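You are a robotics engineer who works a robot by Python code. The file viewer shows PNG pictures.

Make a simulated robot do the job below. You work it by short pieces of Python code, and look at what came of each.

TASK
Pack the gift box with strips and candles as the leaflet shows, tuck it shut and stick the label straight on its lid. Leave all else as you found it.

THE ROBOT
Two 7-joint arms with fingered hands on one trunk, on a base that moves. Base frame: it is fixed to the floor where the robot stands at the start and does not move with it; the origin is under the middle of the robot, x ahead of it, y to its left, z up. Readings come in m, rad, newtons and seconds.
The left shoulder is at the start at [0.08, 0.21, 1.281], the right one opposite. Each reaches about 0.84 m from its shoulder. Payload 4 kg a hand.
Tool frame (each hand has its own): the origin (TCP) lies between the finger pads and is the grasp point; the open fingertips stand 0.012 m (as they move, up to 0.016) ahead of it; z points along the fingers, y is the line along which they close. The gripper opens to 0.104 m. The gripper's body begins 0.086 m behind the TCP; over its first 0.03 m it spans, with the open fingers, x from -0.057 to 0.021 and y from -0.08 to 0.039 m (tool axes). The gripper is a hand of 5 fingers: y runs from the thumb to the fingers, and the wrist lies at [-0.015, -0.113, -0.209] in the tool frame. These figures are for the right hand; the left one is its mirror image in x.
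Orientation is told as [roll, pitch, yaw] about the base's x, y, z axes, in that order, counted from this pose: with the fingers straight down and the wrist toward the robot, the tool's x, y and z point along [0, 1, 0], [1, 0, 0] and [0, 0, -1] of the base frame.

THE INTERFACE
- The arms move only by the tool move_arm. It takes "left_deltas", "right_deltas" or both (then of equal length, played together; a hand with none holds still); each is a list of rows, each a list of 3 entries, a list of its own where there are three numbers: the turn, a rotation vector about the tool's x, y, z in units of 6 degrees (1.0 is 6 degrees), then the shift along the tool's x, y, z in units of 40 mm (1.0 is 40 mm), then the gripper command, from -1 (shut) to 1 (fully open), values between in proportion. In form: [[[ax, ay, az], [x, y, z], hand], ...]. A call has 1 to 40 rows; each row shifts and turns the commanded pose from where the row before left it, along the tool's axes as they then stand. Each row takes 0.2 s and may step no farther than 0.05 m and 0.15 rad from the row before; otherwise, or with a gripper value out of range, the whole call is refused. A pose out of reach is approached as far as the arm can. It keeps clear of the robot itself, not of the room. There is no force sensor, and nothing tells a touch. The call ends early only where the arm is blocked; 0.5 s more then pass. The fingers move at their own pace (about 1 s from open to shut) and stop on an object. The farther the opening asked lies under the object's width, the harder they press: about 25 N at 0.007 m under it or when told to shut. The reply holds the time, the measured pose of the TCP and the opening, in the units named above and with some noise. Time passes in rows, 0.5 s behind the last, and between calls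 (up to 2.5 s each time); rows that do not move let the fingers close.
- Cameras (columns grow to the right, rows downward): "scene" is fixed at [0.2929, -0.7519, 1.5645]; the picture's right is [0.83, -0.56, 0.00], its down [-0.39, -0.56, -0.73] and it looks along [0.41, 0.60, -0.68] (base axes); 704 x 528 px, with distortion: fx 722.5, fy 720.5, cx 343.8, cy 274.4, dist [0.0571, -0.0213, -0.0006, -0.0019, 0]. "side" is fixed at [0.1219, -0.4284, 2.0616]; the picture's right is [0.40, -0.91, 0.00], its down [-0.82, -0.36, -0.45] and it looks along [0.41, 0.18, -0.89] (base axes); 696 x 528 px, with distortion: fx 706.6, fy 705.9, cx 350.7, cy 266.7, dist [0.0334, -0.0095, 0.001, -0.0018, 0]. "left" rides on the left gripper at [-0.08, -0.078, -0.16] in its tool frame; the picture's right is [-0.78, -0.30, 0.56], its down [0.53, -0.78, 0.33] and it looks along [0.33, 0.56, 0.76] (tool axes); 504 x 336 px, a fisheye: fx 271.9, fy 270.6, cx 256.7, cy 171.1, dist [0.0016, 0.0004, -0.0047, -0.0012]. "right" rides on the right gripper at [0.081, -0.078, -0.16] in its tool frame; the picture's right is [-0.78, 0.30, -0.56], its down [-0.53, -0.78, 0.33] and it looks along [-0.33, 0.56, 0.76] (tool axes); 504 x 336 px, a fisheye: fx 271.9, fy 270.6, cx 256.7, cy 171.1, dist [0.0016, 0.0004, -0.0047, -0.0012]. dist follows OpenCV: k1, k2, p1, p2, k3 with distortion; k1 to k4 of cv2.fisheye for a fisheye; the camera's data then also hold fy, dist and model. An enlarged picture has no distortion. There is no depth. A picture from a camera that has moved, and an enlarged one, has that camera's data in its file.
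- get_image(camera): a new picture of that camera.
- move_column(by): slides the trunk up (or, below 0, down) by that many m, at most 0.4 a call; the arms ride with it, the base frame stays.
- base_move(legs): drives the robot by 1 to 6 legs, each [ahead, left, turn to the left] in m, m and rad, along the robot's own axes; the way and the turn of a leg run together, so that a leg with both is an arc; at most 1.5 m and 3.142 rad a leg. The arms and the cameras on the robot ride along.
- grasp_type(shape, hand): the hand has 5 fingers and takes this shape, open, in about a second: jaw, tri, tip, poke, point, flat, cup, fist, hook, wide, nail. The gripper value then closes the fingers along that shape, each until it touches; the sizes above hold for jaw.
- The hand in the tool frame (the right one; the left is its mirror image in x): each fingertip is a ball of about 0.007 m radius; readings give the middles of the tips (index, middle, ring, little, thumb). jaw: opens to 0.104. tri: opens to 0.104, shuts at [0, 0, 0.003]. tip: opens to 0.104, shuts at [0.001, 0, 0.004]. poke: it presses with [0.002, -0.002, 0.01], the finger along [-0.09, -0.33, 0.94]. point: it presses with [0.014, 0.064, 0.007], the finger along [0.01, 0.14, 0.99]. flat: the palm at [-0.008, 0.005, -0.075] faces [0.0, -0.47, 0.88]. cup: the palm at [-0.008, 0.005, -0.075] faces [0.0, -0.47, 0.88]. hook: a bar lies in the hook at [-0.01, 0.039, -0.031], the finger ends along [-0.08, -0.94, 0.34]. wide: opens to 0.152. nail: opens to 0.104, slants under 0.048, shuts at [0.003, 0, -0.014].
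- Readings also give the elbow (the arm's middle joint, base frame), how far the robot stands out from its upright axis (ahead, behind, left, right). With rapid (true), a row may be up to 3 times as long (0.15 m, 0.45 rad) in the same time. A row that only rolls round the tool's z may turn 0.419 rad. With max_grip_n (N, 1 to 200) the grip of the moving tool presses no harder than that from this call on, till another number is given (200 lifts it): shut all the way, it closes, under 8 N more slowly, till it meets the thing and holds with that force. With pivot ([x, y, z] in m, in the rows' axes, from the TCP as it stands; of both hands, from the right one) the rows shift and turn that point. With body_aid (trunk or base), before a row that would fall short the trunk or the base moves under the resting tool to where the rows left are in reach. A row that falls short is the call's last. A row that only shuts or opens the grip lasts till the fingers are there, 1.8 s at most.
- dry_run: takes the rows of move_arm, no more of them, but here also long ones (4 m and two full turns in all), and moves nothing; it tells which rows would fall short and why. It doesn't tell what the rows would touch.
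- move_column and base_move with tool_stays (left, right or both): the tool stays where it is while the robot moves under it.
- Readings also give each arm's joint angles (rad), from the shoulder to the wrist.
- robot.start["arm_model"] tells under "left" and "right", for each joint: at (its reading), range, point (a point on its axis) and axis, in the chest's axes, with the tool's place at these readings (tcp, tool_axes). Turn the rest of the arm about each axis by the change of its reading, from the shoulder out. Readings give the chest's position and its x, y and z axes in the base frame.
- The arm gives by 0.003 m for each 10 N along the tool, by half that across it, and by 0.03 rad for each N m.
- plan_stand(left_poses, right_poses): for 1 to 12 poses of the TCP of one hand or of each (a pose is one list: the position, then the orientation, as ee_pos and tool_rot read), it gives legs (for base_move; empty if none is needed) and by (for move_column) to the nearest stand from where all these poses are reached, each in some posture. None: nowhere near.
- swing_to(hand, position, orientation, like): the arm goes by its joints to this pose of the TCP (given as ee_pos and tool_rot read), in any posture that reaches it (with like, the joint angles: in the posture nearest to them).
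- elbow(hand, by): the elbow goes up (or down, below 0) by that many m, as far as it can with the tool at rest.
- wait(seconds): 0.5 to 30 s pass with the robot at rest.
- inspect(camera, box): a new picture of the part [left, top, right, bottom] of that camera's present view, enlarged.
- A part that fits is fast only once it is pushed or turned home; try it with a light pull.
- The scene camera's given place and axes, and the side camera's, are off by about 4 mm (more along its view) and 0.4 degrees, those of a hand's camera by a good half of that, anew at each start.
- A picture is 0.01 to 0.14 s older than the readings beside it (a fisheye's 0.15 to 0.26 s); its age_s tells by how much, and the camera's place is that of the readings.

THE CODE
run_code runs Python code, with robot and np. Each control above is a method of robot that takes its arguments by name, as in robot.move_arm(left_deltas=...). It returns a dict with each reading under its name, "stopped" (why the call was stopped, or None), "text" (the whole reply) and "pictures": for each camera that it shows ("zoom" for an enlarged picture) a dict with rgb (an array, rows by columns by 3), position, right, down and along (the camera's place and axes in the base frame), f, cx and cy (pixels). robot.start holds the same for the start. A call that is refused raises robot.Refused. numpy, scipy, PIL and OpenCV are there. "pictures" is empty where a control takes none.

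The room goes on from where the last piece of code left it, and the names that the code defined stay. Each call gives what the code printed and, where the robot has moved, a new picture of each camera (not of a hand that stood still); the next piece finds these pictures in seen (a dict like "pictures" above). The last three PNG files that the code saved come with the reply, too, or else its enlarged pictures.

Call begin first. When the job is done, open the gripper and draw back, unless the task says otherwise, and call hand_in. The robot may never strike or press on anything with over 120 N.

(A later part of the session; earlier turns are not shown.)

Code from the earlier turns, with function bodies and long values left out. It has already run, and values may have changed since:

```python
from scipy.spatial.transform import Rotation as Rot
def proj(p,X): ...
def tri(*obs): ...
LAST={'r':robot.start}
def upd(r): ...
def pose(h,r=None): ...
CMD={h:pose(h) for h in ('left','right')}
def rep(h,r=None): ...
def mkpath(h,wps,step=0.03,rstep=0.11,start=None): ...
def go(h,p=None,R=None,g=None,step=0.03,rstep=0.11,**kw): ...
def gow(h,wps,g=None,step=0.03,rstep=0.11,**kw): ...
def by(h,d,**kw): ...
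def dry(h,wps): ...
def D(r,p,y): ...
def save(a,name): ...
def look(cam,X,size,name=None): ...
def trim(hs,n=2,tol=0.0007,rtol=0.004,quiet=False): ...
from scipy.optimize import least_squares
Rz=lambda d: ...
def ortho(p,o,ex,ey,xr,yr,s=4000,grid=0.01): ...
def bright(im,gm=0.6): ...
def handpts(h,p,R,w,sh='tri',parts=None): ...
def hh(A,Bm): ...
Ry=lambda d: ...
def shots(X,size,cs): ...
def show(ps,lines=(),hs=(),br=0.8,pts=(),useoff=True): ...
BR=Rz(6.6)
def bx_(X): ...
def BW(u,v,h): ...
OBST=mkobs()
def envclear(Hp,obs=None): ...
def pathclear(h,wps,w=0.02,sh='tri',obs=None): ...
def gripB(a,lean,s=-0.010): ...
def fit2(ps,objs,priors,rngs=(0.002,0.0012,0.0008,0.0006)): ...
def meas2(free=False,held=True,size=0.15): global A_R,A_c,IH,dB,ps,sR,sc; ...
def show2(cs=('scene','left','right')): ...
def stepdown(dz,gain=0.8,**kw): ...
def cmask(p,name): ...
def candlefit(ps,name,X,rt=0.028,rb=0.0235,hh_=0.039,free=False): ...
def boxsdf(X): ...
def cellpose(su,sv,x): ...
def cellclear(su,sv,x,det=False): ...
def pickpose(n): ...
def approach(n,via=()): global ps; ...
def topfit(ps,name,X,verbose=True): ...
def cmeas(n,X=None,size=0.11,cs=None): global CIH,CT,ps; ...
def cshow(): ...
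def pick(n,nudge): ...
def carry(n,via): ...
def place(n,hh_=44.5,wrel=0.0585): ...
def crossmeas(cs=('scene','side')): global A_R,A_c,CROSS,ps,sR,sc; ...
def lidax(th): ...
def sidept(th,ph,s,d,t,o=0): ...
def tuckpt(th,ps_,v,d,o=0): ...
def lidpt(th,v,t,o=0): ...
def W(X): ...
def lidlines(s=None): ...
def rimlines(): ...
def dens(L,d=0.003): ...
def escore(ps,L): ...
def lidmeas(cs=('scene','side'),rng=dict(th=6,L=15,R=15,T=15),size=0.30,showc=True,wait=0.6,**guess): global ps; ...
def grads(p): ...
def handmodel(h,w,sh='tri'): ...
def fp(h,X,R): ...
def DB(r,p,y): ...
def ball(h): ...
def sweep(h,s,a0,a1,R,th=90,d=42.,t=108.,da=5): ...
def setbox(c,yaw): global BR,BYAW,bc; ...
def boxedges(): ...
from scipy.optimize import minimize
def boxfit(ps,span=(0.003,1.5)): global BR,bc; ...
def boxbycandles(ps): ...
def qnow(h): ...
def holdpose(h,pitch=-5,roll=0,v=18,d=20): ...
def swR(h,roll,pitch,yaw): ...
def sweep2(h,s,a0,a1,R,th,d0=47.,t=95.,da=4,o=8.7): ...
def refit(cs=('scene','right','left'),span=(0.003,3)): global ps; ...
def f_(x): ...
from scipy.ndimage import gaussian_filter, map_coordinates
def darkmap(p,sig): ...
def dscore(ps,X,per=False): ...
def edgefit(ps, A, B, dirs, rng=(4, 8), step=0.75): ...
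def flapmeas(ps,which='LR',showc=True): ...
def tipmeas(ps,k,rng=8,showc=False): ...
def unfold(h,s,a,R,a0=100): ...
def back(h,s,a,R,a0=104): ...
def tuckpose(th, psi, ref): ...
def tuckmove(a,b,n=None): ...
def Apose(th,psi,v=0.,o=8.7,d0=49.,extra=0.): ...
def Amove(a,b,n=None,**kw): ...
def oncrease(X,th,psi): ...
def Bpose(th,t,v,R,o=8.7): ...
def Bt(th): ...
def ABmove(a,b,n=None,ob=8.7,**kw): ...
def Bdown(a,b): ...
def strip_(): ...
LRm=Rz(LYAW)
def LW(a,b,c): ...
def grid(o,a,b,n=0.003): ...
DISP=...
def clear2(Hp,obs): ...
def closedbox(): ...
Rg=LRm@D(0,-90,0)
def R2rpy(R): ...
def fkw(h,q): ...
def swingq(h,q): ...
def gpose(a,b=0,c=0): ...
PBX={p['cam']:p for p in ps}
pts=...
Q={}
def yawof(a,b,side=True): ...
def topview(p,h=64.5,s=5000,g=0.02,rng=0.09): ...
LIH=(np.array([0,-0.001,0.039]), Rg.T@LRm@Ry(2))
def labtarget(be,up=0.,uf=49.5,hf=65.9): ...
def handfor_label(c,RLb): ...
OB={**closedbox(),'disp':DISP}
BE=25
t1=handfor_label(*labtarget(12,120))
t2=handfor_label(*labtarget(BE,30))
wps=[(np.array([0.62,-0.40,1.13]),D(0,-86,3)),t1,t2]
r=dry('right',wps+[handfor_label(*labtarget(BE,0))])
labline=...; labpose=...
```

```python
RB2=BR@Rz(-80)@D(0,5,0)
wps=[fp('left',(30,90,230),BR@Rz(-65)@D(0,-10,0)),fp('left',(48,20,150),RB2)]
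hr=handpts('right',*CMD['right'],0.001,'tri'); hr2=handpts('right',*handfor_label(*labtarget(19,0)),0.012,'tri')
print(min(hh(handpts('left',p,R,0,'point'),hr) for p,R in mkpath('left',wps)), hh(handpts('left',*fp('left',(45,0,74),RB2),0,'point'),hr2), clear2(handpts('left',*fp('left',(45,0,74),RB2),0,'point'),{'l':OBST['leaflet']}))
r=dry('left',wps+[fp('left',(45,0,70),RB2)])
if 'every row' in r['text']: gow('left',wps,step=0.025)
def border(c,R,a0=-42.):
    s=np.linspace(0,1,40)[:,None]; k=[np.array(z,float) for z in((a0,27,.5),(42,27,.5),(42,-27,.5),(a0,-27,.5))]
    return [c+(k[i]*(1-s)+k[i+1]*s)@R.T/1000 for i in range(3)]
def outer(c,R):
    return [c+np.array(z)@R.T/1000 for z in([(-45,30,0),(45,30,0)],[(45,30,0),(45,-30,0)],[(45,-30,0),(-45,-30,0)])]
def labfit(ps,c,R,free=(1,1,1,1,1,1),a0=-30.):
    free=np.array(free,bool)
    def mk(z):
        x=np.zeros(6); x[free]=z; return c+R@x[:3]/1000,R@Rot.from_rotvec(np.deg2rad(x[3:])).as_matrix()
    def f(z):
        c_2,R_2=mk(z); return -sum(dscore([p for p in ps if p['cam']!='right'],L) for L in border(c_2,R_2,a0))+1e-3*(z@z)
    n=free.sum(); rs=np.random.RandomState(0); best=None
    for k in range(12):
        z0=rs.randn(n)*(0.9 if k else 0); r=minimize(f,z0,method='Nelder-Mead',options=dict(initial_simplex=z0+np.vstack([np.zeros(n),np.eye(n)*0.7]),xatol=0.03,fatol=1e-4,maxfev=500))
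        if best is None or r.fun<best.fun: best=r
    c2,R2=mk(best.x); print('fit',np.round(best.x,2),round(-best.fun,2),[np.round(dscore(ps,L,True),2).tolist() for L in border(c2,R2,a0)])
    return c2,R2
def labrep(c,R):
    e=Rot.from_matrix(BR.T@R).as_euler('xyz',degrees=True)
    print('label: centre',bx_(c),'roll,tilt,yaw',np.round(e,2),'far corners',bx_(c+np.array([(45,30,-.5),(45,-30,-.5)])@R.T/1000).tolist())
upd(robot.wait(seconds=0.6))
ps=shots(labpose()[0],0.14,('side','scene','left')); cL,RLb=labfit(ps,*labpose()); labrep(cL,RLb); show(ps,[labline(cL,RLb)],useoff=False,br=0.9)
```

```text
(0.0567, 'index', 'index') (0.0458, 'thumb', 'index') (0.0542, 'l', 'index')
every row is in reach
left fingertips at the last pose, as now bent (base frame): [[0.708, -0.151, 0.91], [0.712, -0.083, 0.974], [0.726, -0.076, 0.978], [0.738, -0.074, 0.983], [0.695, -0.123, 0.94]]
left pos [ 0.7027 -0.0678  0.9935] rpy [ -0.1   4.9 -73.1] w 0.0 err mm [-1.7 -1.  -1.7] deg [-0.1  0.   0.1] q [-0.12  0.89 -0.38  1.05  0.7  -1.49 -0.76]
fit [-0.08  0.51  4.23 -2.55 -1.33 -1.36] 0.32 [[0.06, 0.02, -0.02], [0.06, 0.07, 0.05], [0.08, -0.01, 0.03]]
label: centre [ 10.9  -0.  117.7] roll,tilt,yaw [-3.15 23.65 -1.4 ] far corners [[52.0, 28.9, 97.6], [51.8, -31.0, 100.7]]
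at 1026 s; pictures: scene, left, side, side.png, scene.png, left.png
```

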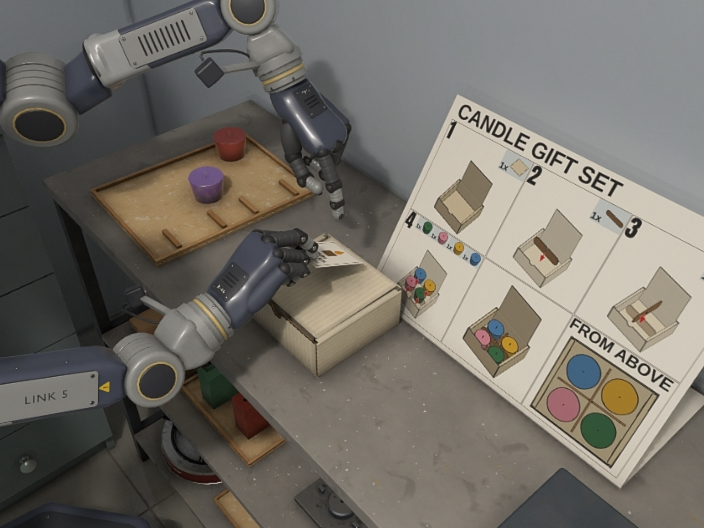

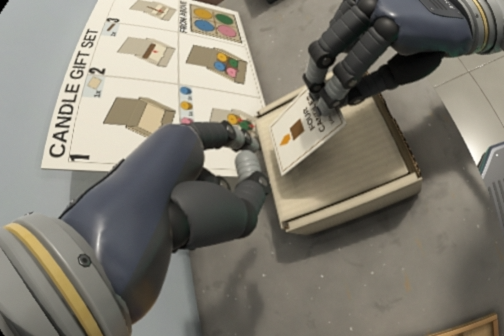

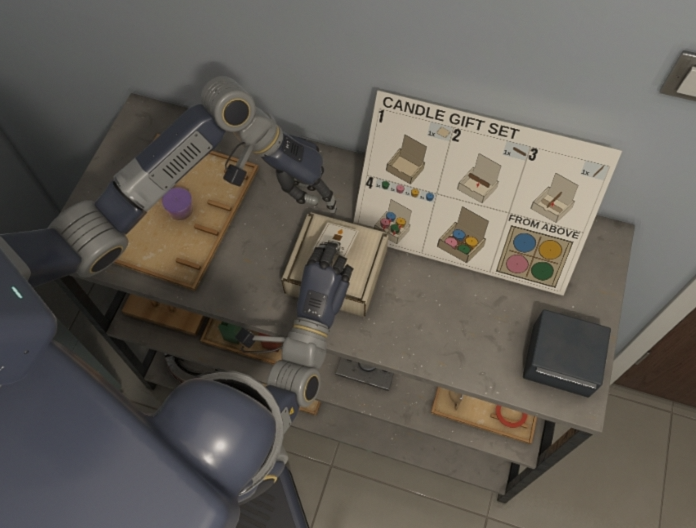

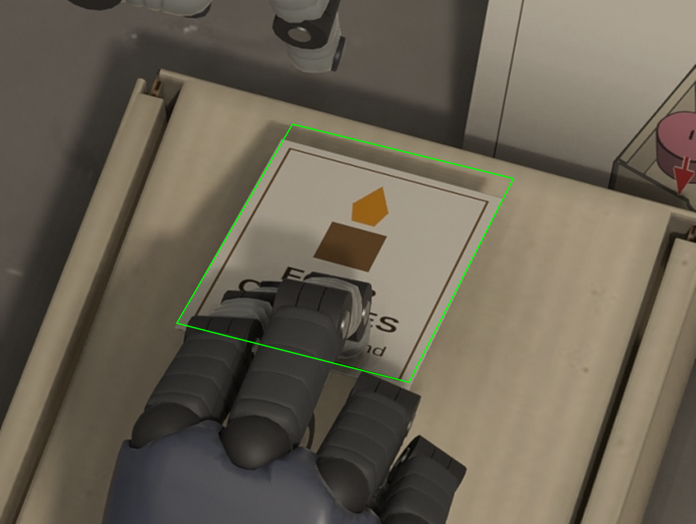

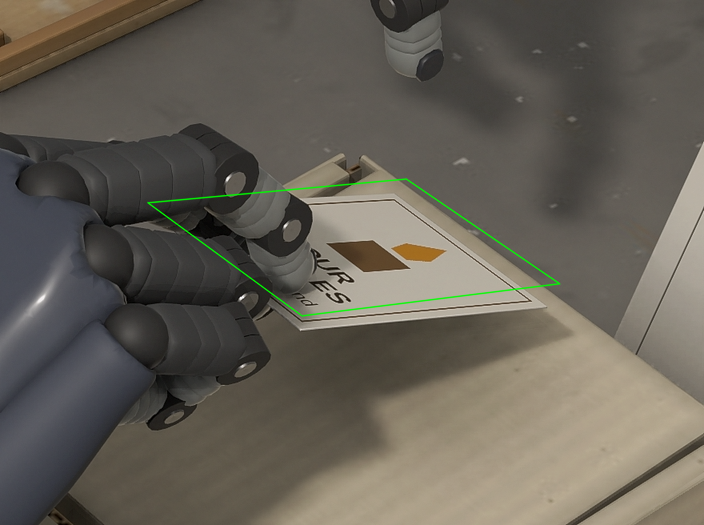

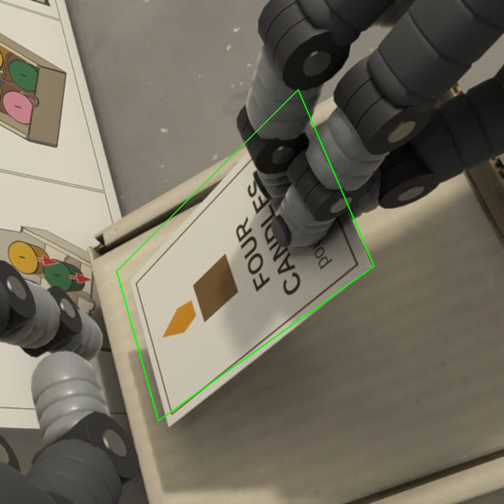

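```python
P={p['cam']:p for p in ps}
CN={'TL':(45,30),'TR':(45,-30),'BL':(-45,30),'BR':(-45,-30)}
def cornerfit(obs,c,R):
    def mk(x): return c+R@x[:3]/1000,R@Rot.from_rotvec(np.deg2rad(x[3:])).as_matrix()
    def f(x):
        c2,R2=mk(x); o=[]
        for cam,k,uv in obs:
            X=c2+R2@np.array([*CN[k],.5])/1000; p=P[cam]; o+=list((proj(p,X)[0]-uv)*np.linalg.norm(X-p['position'])/p['f']*1000)
        return np.array(o)
    r=least_squares(f,np.zeros(6)); print('x',np.round(r.x,2),'res mm',np.round(r.fun,1)); return mk(r.x)
obs=[('side','TL',(285,141)),('side','TR',(500,195)),('side','BL',(181,329)),('side','BR',(409,388)),('scene','TL',(396,193)),('scene','TR',(546,307)),('scene','BR',(301,330)),('left','TL',(168,426)),('left','TR',(129,281)),('left','BL',(371,266))]
cL,RLb=cornerfit(obs,*labpose()); labrep(cL,RLb)
def lscore(p,X):
    sig=max(1.0,0.00035*p['f']/np.linalg.norm(X.mean(0)-p['position'])); uv=proj(p,X)
    return np.clip(map_coordinates(darkmap(p,sig),[uv[:,1],uv[:,0]],order=1,cval=0),-0.05,0.2).mean()
def labfit(ps,c,R,a0=-15.,ins=2.6,sig0=0.4):
    # pose by the printed frame; each camera may be shifted a little
    def bl(c,R):
        s=np.linspace(0,1,50)[:,None]; k=[np.array(z,float) for z in((a0,30-ins,.5),(45-ins,30-ins,.5),(45-ins,ins-30,.5),(a0,ins-30,.5))]
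        return [c+(k[i]*(1-s)+k[i+1]*s)@R.T/1000 for i in range(3)]
    def mk(x): return c+R@x[:3]/1000,R@Rot.from_rotvec(np.deg2rad(x[3:6])).as_matrix()
    def f(x):
        Ls=bl(*mk(x)); t=0
        for i,p in enumerate(ps):
            off=(x[6+2*i]*np.array(p['right'])+x[7+2*i]*np.array(p['down']))/1000; t+=sum(lscore(p,L+off) for L in Ls)
        return -t+0.01*(x[6:]@x[6:])+2e-3*(x[:6]@x[:6])
    n=6+2*len(ps); rs=np.random.RandomState(0); best=None
    for k in range(5):
        z0=rs.randn(n)*(sig0 if k else 0); r=minimize(f,z0,method='Powell',options=dict(xtol=0.03,ftol=1e-4,maxfev=900),bounds=[(-1.6,1.6)]*n)
        r2=minimize(f,z0,method='Nelder-Mead',options=dict(initial_simplex=z0+np.vstack([np.zeros(n),np.eye(n)*0.4]),xatol=0.02,fatol=1e-4,maxfev=1500))
        for r_ in(r,r2):
            if best is None or r_.fun<best.fun: best=r_
    print('fit',np.round(best.x,2),round(-best.fun,2)); return mk(best.x)
c2,R2=labfit(ps,cL,RLb); labrep(c2,R2); show(ps,[labline(c2,R2)],useoff=False,br=0.9)
```

```text
x [ 1.    1.15 -0.15 -0.12  1.23  0.08] res mm [-0.3 -1.   1.2  0.4 -0.8 -0.8  0.4  0.4  0.1 -0.2  0.9 -0.4  0.7 -0.3  0.9  0.2  0.9  0.1  1.1 -0.1]
label: centre [ 10.    0.6 113.2] roll,tilt,yaw [-0.09 26.25  0.13] far corners [[50.1, 30.7, 92.8], [50.2, -29.3, 92.9]]
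fit [-0.24  0.7   0.04 -0.55  0.14 -0.48  0.21  0.77 -0.62  0.33 -0.64 -0.02] 0.86
label: centre [  9.8   1.3 113.4] roll,tilt,yaw [-0.87 26.39 -0.41] far corners [[49.9, 31.0, 92.5], [49.9, -29.0, 93.3]]
at 1026 s; pictures: side.png, scene.png, left.png
```

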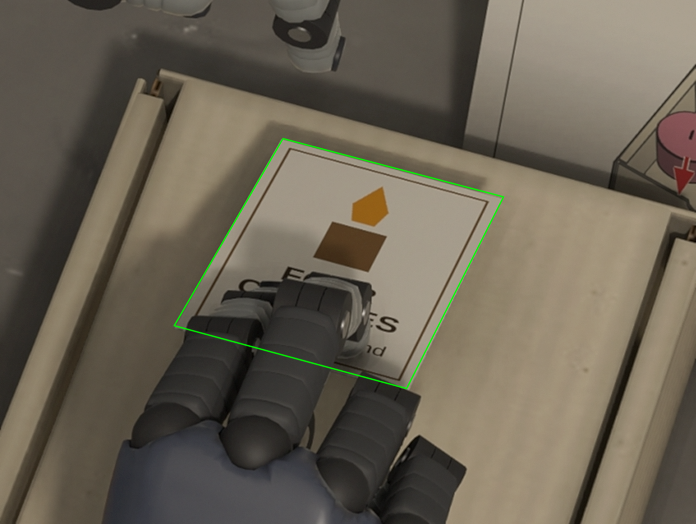

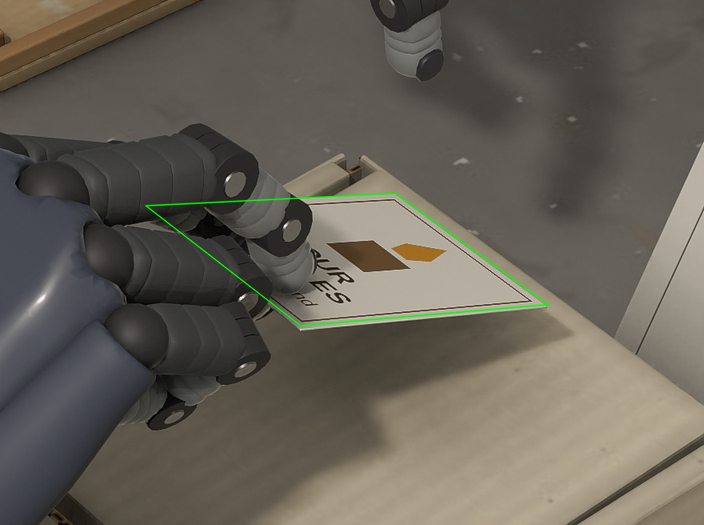

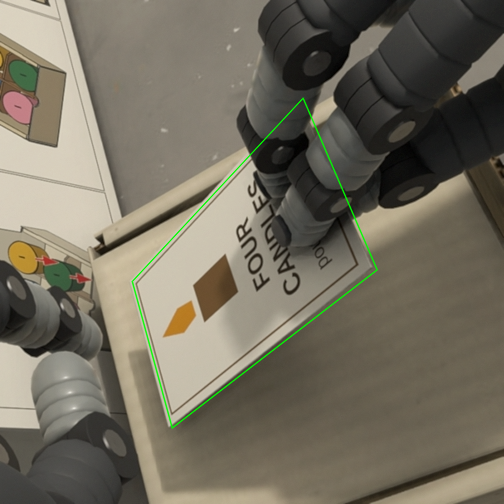

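```python
p,R=pose('right'); LIH=(R.T@(cL-p),R.T@RLb); print(LIH[0]*1000)
for be in(19,21,23): print(be,clear2(handpts('right',*handfor_label(*labtarget(be)),0.001,'tri'),OB))
BE=22
tg=handfor_label(*labtarget(BE,5))
r=dry('right',[tg])
if 'every row' in r['text']:
    go('right',*tg,step=0.005,rstep=0.02); trim('right')
    go('left',*fp('left',(50,25,120),RB2),step=0.01)
    upd(robot.wait(seconds=0.6)); labrep(*labpose())
    ps=shots(labpose()[0],0.15,('side','scene','left','right')); show([ps[0],ps[2],ps[3]],[labline(*labpose())],useoff=False,br=0.9)
```

```text
[ 1.1504 -1.1824 39.9909]
19 (0.002, 'box', 'thumb')
21 (0.0063, 'box', 'thumb')
23 (0.0105, 'box', 'thumb')
every row is in reach
right fingertips at the last pose, as now bent (base frame): [[0.64, -0.15, 0.945], [0.642, -0.168, 0.945], [0.575, -0.192, 0.959], [0.573, -0.204, 0.959], [0.637, -0.159, 0.935]]
right pos [ 0.6365 -0.1603  0.9414] rpy [  1.1 -71.2   5.6] w 0.0001 err mm [ 1.4 -0.1 -0.1] deg [ 0.3  0.  -0.1] q [ 0.72 -0.32 -0.57  1.36 -0.45  0.82  0.24]
right pos [ 0.6341 -0.1612  0.9425] rpy [ -1.  -71.1   7.7] w 0.0001 err mm [-1. -1.  1.] deg [-0.4  0.1  0.1] q [ 0.7  -0.33 -0.55  1.37 -0.46  0.82  0.25]
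left pos [ 0.7042 -0.0586  0.9656] rpy [ -0.2   4.9 -72.9] w 0.0 err mm [-1.6  3.   0.4] deg [-0.1  0.1  0.2] q [-0.11  0.86 -0.38  1.02  0.7  -1.44 -0.81]
label: centre [ 6.5 -0.8 88.7] roll,tilt,yaw [-0.43 22.12 -0.06] far corners [[48.0, 29.1, 71.1], [48.1, -30.9, 71.5]]
at 1032 s; pictures: scene, right, left, side, side.png, left.png, right.png
```

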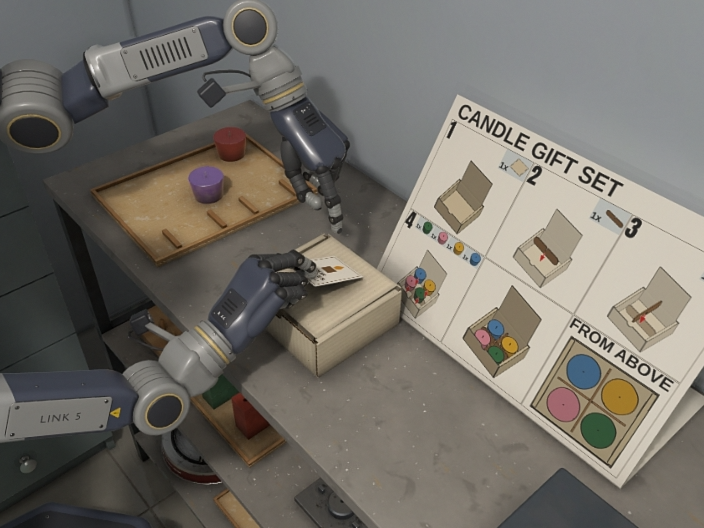

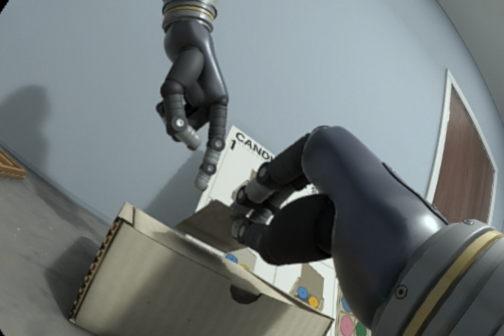

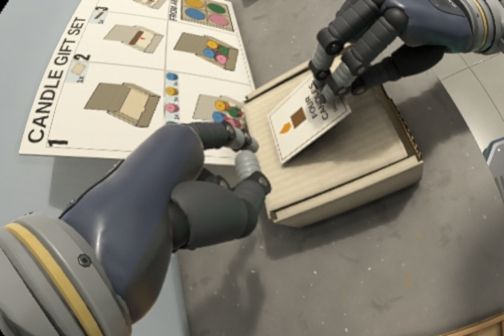

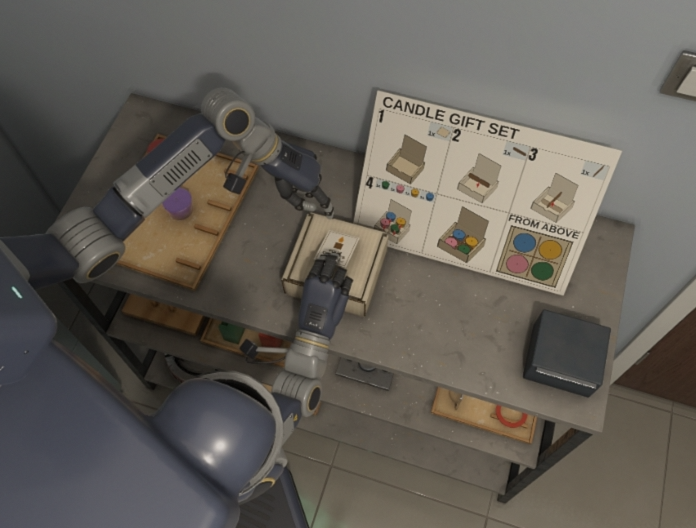

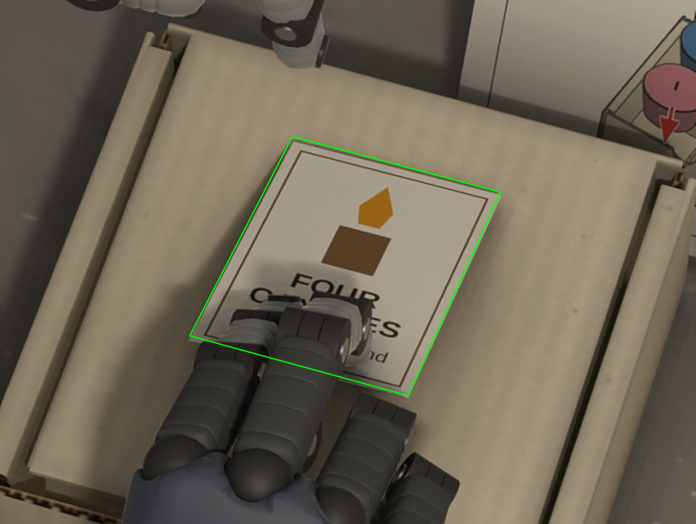

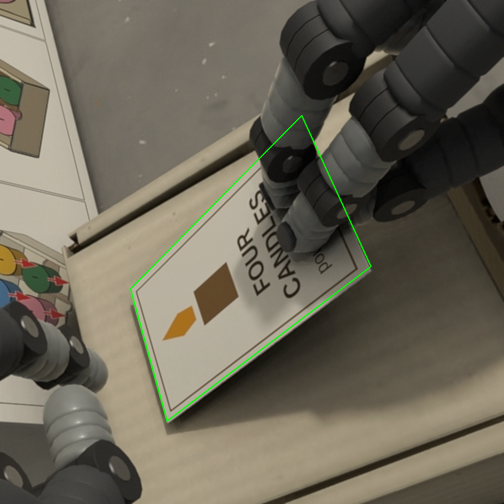

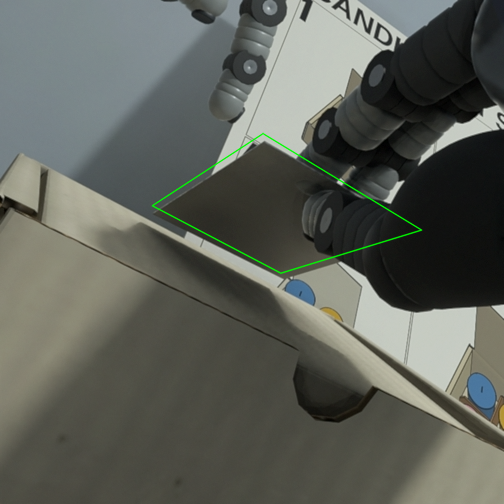

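```python
def edgeview():
    p=look('right',BW(49,0,68),0.10); return bright(p['rgb'],0.6)
ims=[edgeview()]
for d in((1.2,0.8,-2.5),(0,0,-1.5),(0,0,-1.2)):
    by('right',BR@np.array(d)/1000,step=0.001,quiet=True); upd(robot.wait(seconds=0.8)); labrep(*labpose()); ims.append(edgeview())
save(np.vstack([np.hstack(ims[:2]),np.hstack(ims[2:])]),'press.png')
ps=shots(labpose()[0],0.15,('side','left')); show(ps,[labline(*labpose())],useoff=False,br=0.9)
```

```text
label: centre [ 7.5  0.2 84.7] roll,tilt,yaw [-0.43 22.12 -0.06] far corners [[48.9, 30.2, 67.1], [49.0, -29.8, 67.5]]
label: centre [ 9.7  0.7 83.6] roll,tilt,yaw [-0.43 22.12 -0.06] far corners [[51.2, 30.6, 66.0], [51.3, -29.4, 66.4]]
label: centre [ 8.1  2.3 82. ] roll,tilt,yaw [-0.43 22.12 -0.06] far corners [[49.6, 32.2, 64.4], [49.7, -27.8, 64.8]]
at 1037 s; pictures: scene, right, side, press.png, side.png, left.png
```

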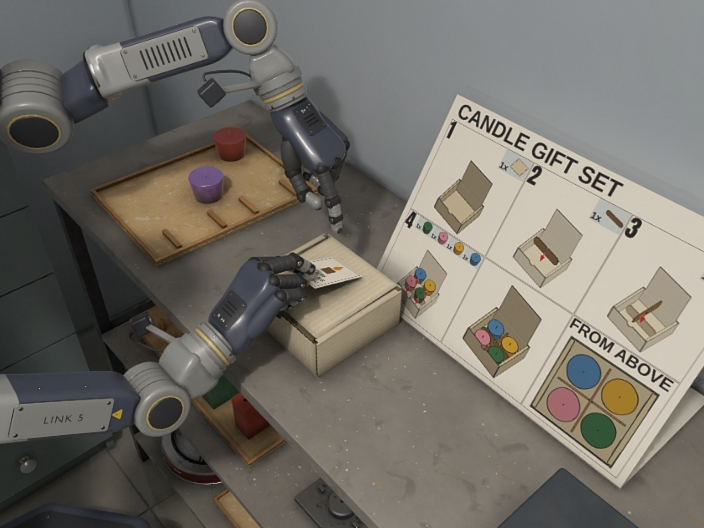

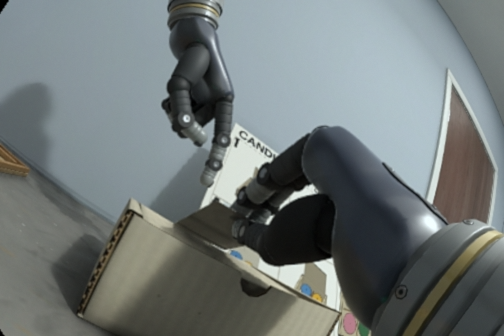

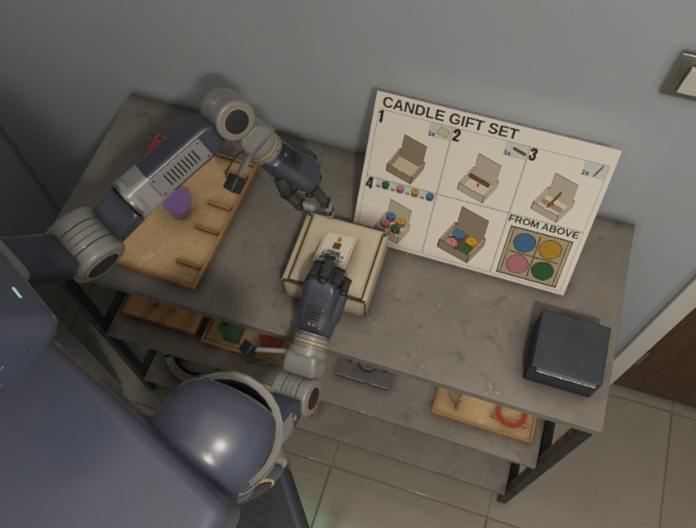

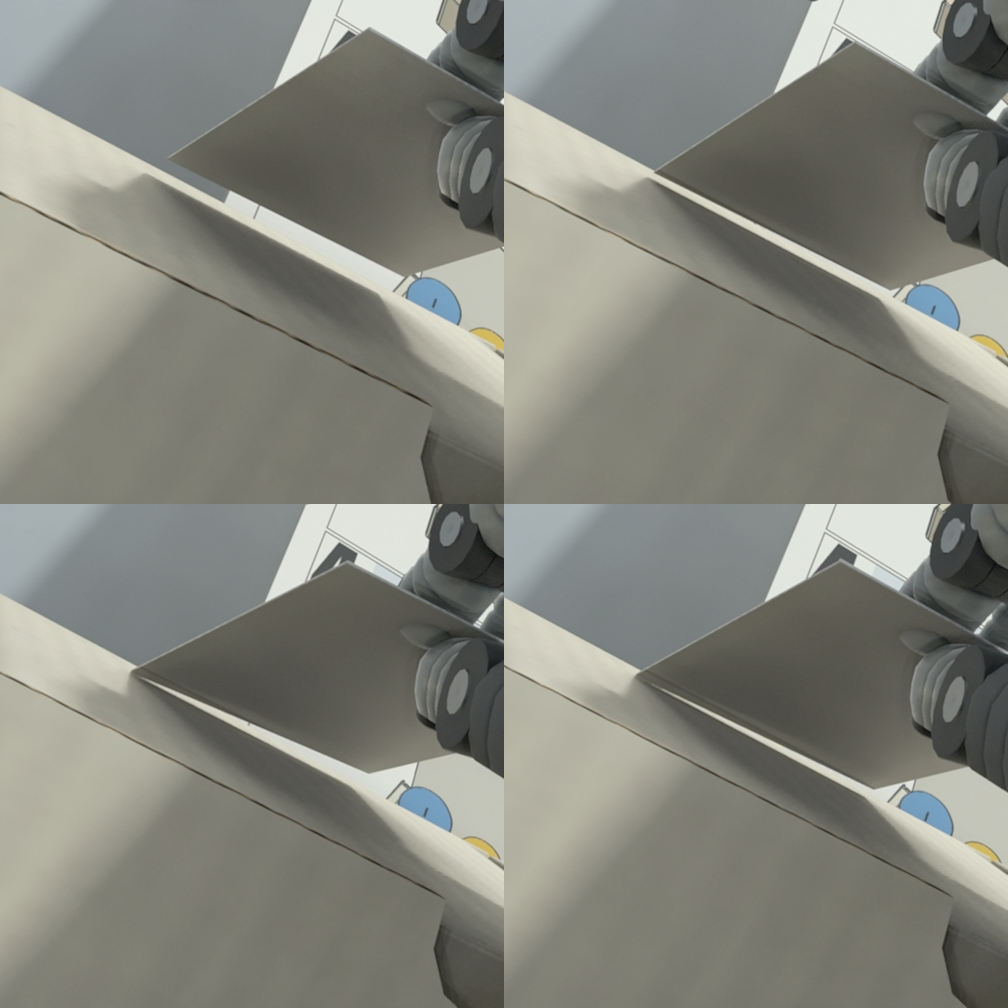

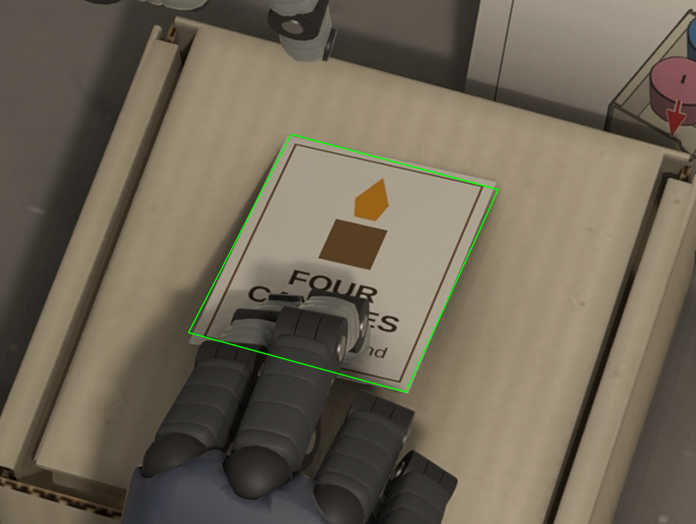

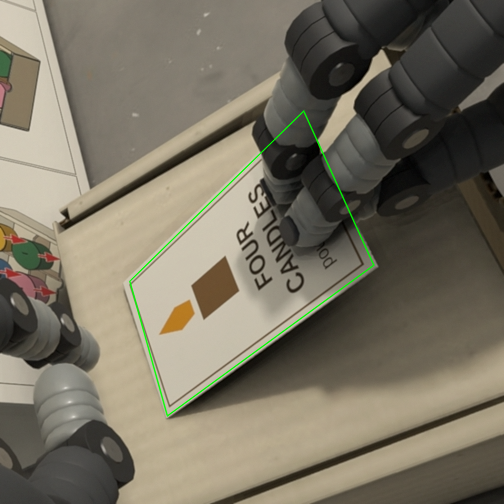

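```python
P={p['cam']:p for p in ps}; P['scene']=look('scene',labpose()[0],0.15*1.25); P['right']=look('right',BW(20,0,80),0.13)
obs=[('side','TL',(288,134)),('side','TR',(495,179)),('side','BL',(190,342)),('side','BR',(407,389)),('left','TL',(168,417)),('left','TR',(124,283)),('left','BL',(378,266))]
cL,RLb=cornerfit(obs,*labpose()); labrep(cL,RLb)
ps=[P['side'],P['scene'],P['left']]
c2,R2=labfit(ps,cL,RLb); labrep(c2,R2); show([P['scene'],P['right'],P['side']],[labline(c2,R2)],useoff=False,br=0.8); print(LAST['r']['right_fingertips'])
```

```text
x [ 0.51  0.2  -0.22 -2.84 -1.63  0.86] res mm [-0.1  0.   0.3  0.1 -0.2 -0.3  0.2  0.2  0.1  0.3 -0.2 -0.1  0.2 -0. ]
label: centre [ 8.5  2.5 81.6] roll,tilt,yaw [-2.92 20.52  0.91] far corners [[49.5, 33.1, 63.9], [51.5, -26.8, 66.8]]
fit [-1.11 -0.61  0.58 -0.16 -0.01 -0.45 -0.11  0.42 -0.58  0.13 -0.56  0.27] 1.02
label: centre [ 7.7  1.9 82.6] roll,tilt,yaw [-3.25 20.48  0.43] far corners [[48.8, 32.1, 64.8], [50.5, -27.8, 67.9]]
[[0.0089, 0.0041, 0.0035], [-0.0093, 0.0054, 0.0049], [-0.0249, -0.0035, -0.0662], [-0.0367, -0.0048, -0.07], [0.0, -0.0072, 0.003]]
at 1037 s; pictures: scene.png, right.png, side.png
```

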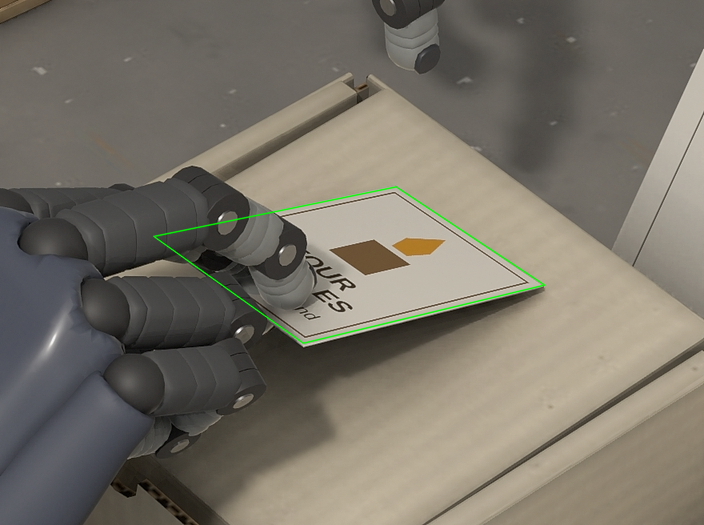

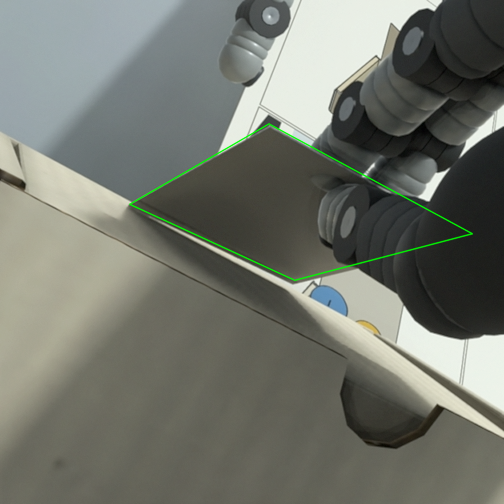

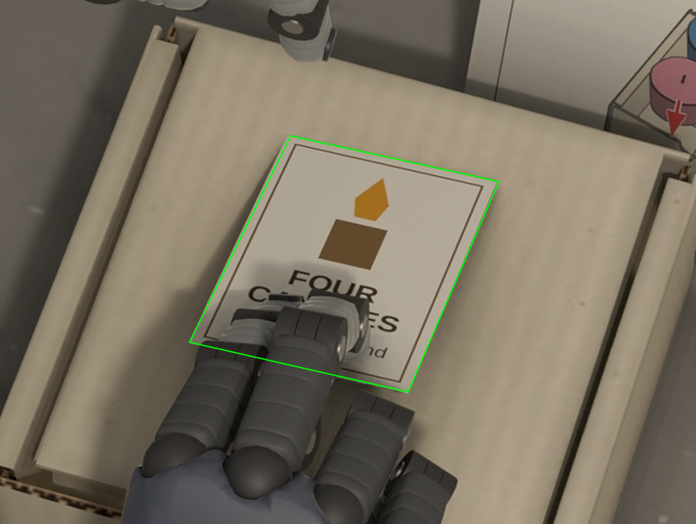

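```python
p,R=pose('right'); cM=(cL+c2)/2; RM=(Rot.from_matrix([RLb,R2]).mean()).as_matrix(); LIH=(R.T@(cM-p),R.T@RM)
by('right',[0,0,0.0045],step=0.001,quiet=True); upd(robot.wait(seconds=0.8))
def labmeas(showc=('side','left','right'),**kw):
    global ps,LIH
    c,R=labpose(); ps=shots(c,0.15,('side','scene','left','right'))
    c2,R2=labfit(ps[:3],c,R,**kw); c2,R2=labfit(ps[:3],c2,R2,**kw); labrep(c2,R2)
    p,R=pose('right'); LIH=(R.T@(c2-p),R.T@R2)
    show([p for p in ps if p['cam'] in showc],[labline(c2,R2)],useoff=False,br=0.8); return c2,R2
labrep(*labpose()); cL,RLb=labmeas(); print(LAST['r']['right_fingertips'])
```

```text
label: centre [ 6.9  0.8 86.9] roll,tilt,yaw [-3.09 20.5   0.67] far corners [[48.0, 31.2, 69.1], [49.8, -28.7, 72.2]]
fit [-0.71 -0.08 -0.19 -1.    3.06 -0.7   0.06  0.38  0.09  0.42  0.22 -0.43] 0.76
fit [-0.47 -0.34 -0.17 -0.16  0.03 -0.05 -0.11 -0.25 -0.09  0.04 -0.06  0.03] 0.79
label: centre [ 5.7  0.4 87. ] roll,tilt,yaw [-4.64 23.54 -0.36] far corners [[46.0, 30.0, 66.4], [47.5, -29.8, 70.8]]
[[0.0089, 0.0041, 0.0035], [-0.0093, 0.0054, 0.0034], [-0.0249, -0.0035, -0.0662], [-0.0367, -0.0048, -0.07], [0.0, -0.0072, 0.003]]
at 1039 s; pictures: scene, right, side, side.png, left.png, right.png
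```

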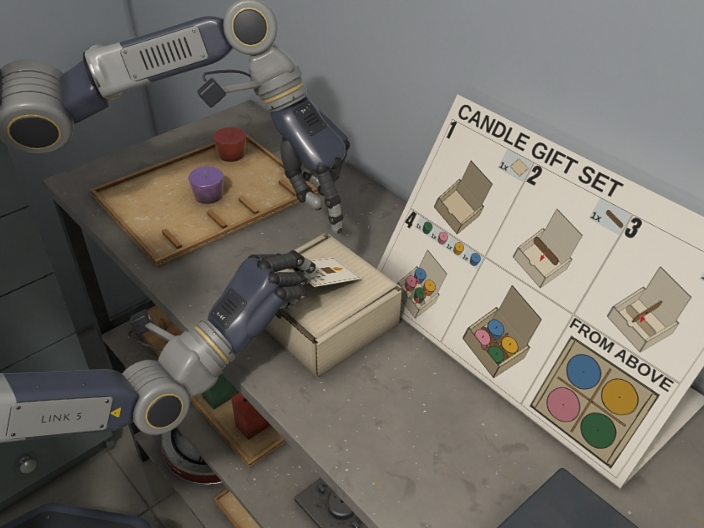

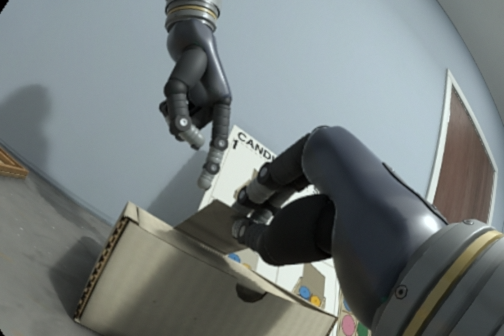

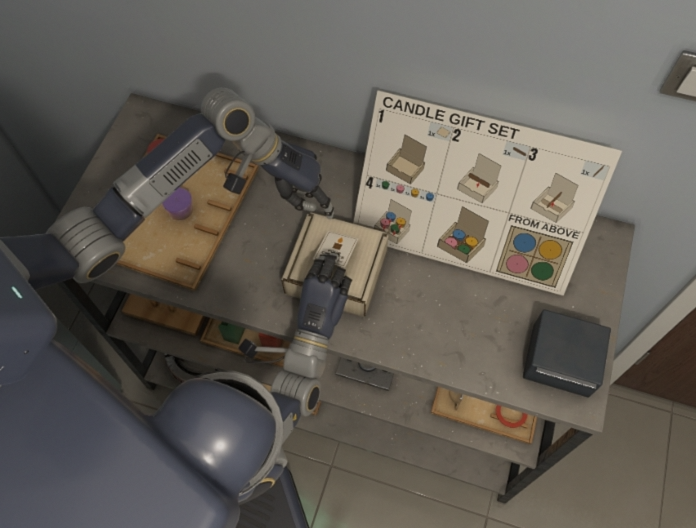

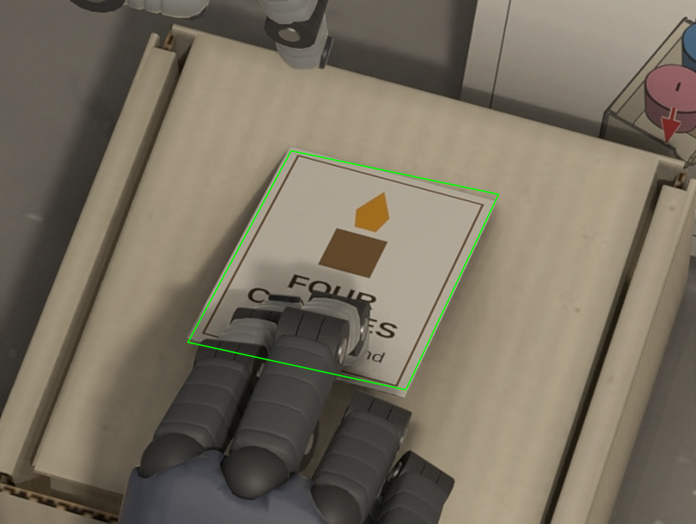

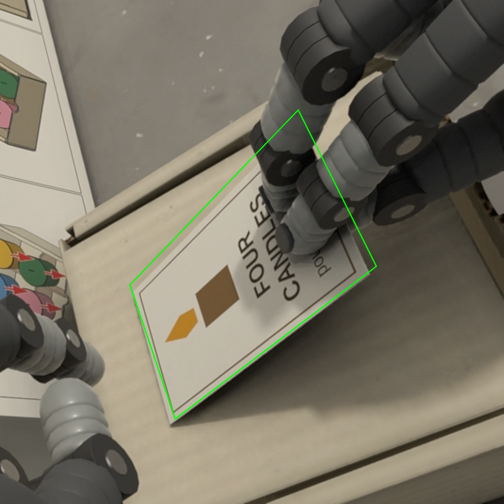

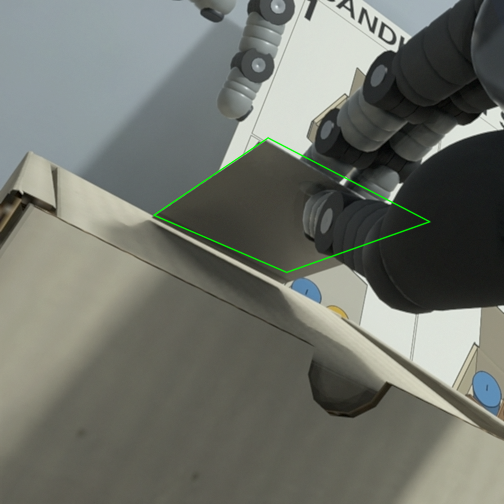

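```python
P={p['cam']:p for p in ps}
obs=[('side','TL',(289,148)),('side','TR',(497,197)),('side','BL',(190,341)),('side','BR',(405,396)),('left','TL',(171,425)),('left','TR',(131,290)),('left','BL',(372,269)),('right','TL',(153,217)),('right','TR',(288,280)),('right','BL',(264,141))]
cL,RLb=cornerfit(obs,*labpose()); labrep(cL,RLb)
p,R=pose('right'); LIH=(R.T@(cL-p),R.T@RLb); print(Rot.from_matrix(LIH[1].T@(Rg.T@LRm)).as_rotvec(degrees=True))
show([P['scene'],P['right'],P['side']],[labline(cL,RLb)],useoff=False,br=0.8)
```

```text
x [ 1.58  0.09 -1.6   2.28 -0.43 -0.04] res mm [ 0.9 -0.2  0.5  0.2 -0.2 -0.2  0.3 -0.3  0.5 -1.7  0.4 -0.9  0.3  0.3 -0.5 -0.5 -2.3 -0.7 -0.   0.1]
label: centre [ 6.5  0.3 84.9] roll,tilt,yaw [-2.36 23.1  -0.38] far corners [[47.4, 30.0, 65.7], [48.0, -29.9, 67.9]]
[ 1.9395 -4.2138  0.1379]
at 1039 s; pictures: scene.png, right.png, side.png
```

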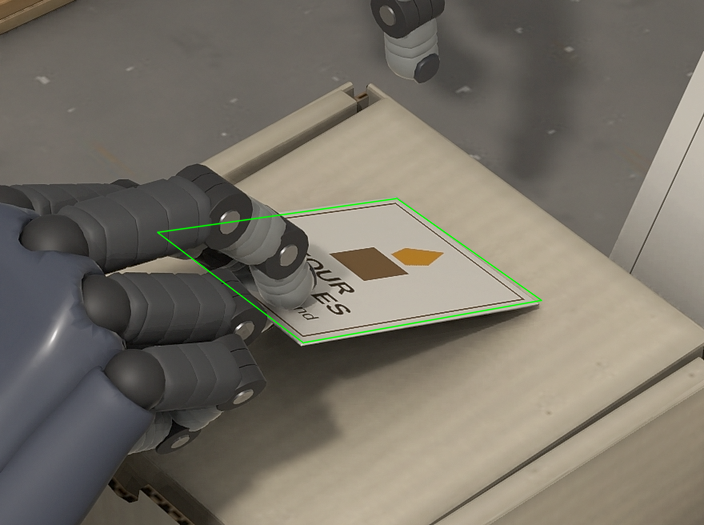

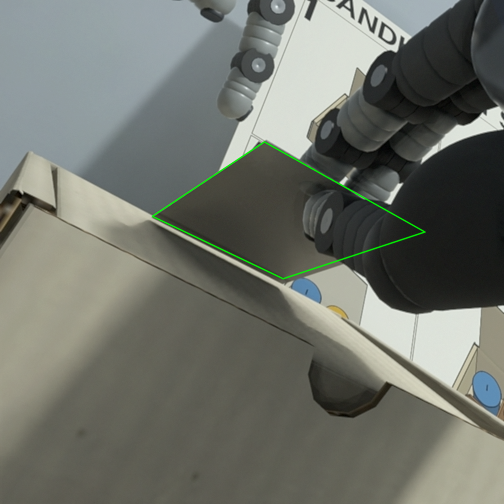

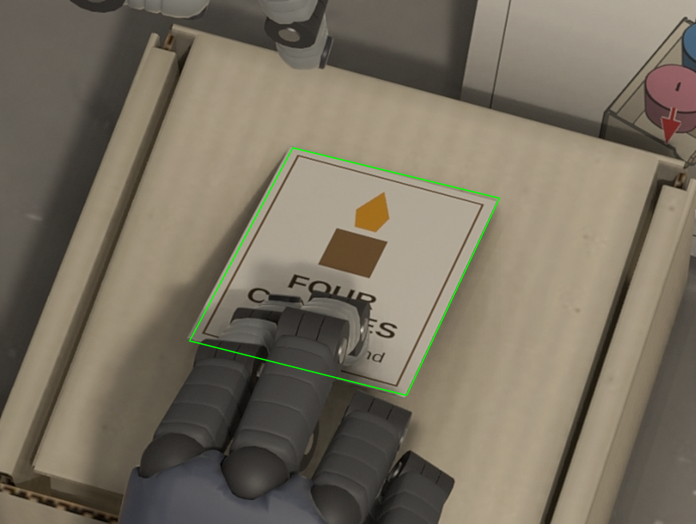

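```python
c0=cL+RLb@np.array([0.045,0,0])
p,R=CMD['right']; dR=Rot.from_rotvec(RLb[:,0]*np.deg2rad(2.0)).as_matrix()@Rz(0.2)
go('right',c0+dR@(p-c0)+BR@np.array([0.0015,0,-0.0012]),dR@R,step=0.001,rstep=0.01)
go('left',*fp('left',(45,0,84),RB2),step=0.006); trim('left')
upd(robot.wait(seconds=0.6)); print(ball('left')); labrep(*labpose())
ps=shots(labpose()[0],0.15,('side','scene','left','right')); show([ps[0],ps[1],ps[3]],[labline(*labpose())],hs=('left',),useoff=False,br=0.8)
```

```text
right pos [ 0.637  -0.1607  0.9399] rpy [  4.6 -71.3   1.9] w 0.0001 err mm [-0.7 -1.3  0.4] deg [-0.4 -0.2  0.2] q [ 0.72 -0.32 -0.58  1.35 -0.42  0.82  0.23]
left pos [ 0.7035 -0.0872  0.9285] rpy [ -0.1   4.9 -73.1] w 0.0 err mm [-0.3 -0.2 -0.7] deg [-0.1  0.   0.1] q [-0.18  0.84 -0.39  0.91  0.69 -1.31 -0.82]
left pos [ 0.7041 -0.0855  0.9302] rpy [  0.2   5.2 -72.9] w 0.0 err mm [0.3 1.5 1. ] deg [ 0.3 -0.2  0.2] q [-0.17  0.84 -0.39  0.92  0.69 -1.32 -0.82]
[45.4  1.2 84.5]
label: centre [ 9.1 -1.3 84.2] roll,tilt,yaw [-0.49 22.82 -0.22] far corners [[50.4, 28.6, 66.1], [50.4, -31.4, 66.5]]
at 1045 s; pictures: scene, right, left, side, side.png, scene.png, right.png
```

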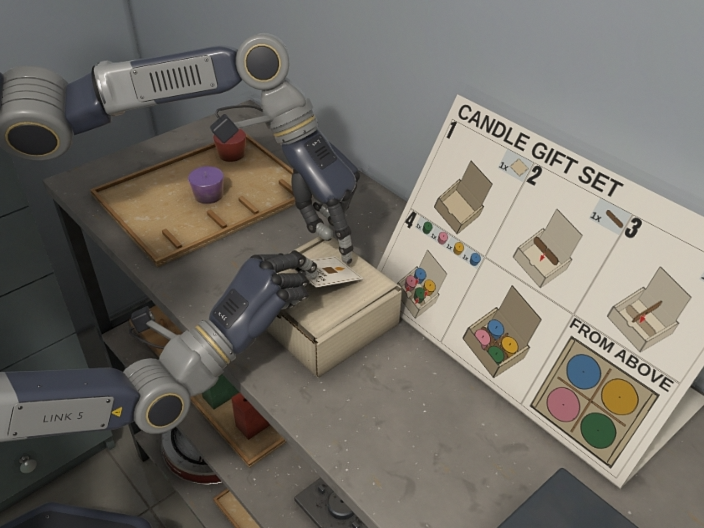

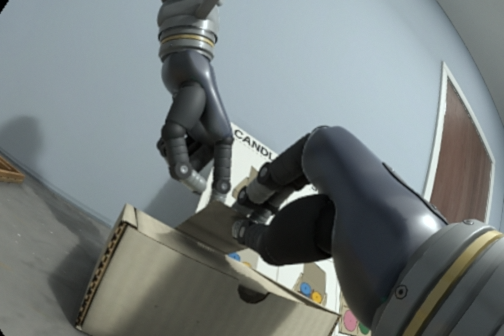

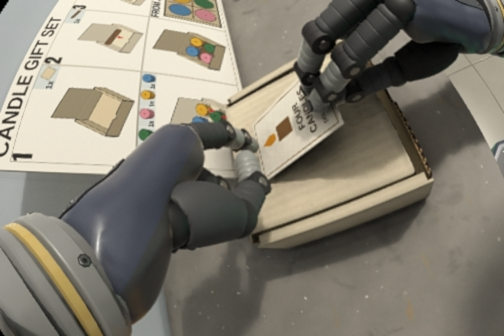

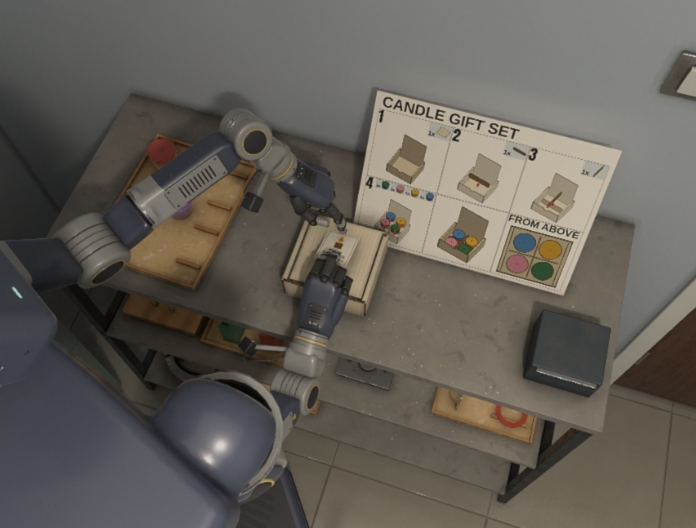

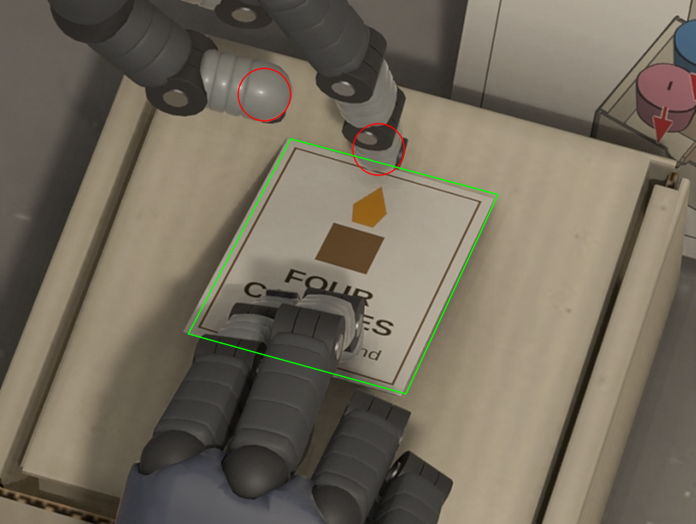

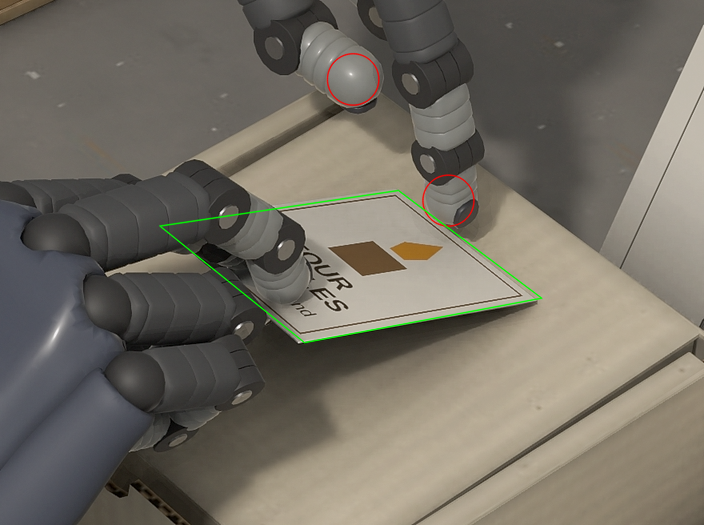

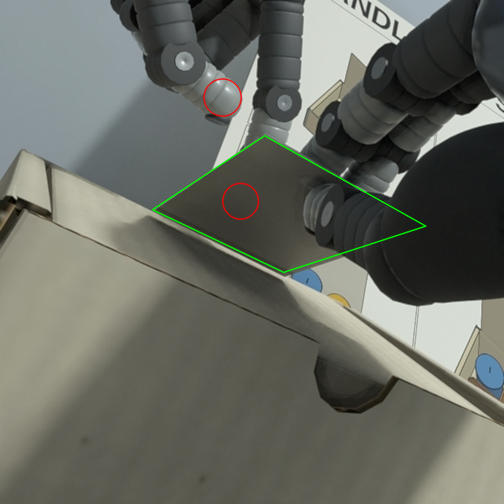

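```python
by('left',BR@np.array([-1.2,-1,-5])/1000,step=0.002,quiet=True)
by('left',[0,0,-0.0055],step=0.001,quiet=True)
upd(robot.wait(seconds=0.7)); print(ball('left')); rep('left')
ps=shots(BW(15,0,72),0.17,('side','scene','left','right'))
save(topview(ps[0],65.9,6000,0.01,0.075),'t1.png'); save(topview(ps[1],65.9,6000,0.01,0.075),'t2.png'); save(bright(ps[3]['rgb'],0.7),'right.png')
```

```text
[42.2 -0.2 75.5]
left pos [ 0.7012 -0.0872  0.9213] rpy [  0.2   5.2 -72.9] w 0.0 err mm [-1.6  1.   2.6] deg [ 0.2 -0.2  0.2] q [-0.18  0.83 -0.39  0.91  0.68 -1.3  -0.82]
at 1048 s; pictures: scene, left, side, t1.png, t2.png, right.png
```

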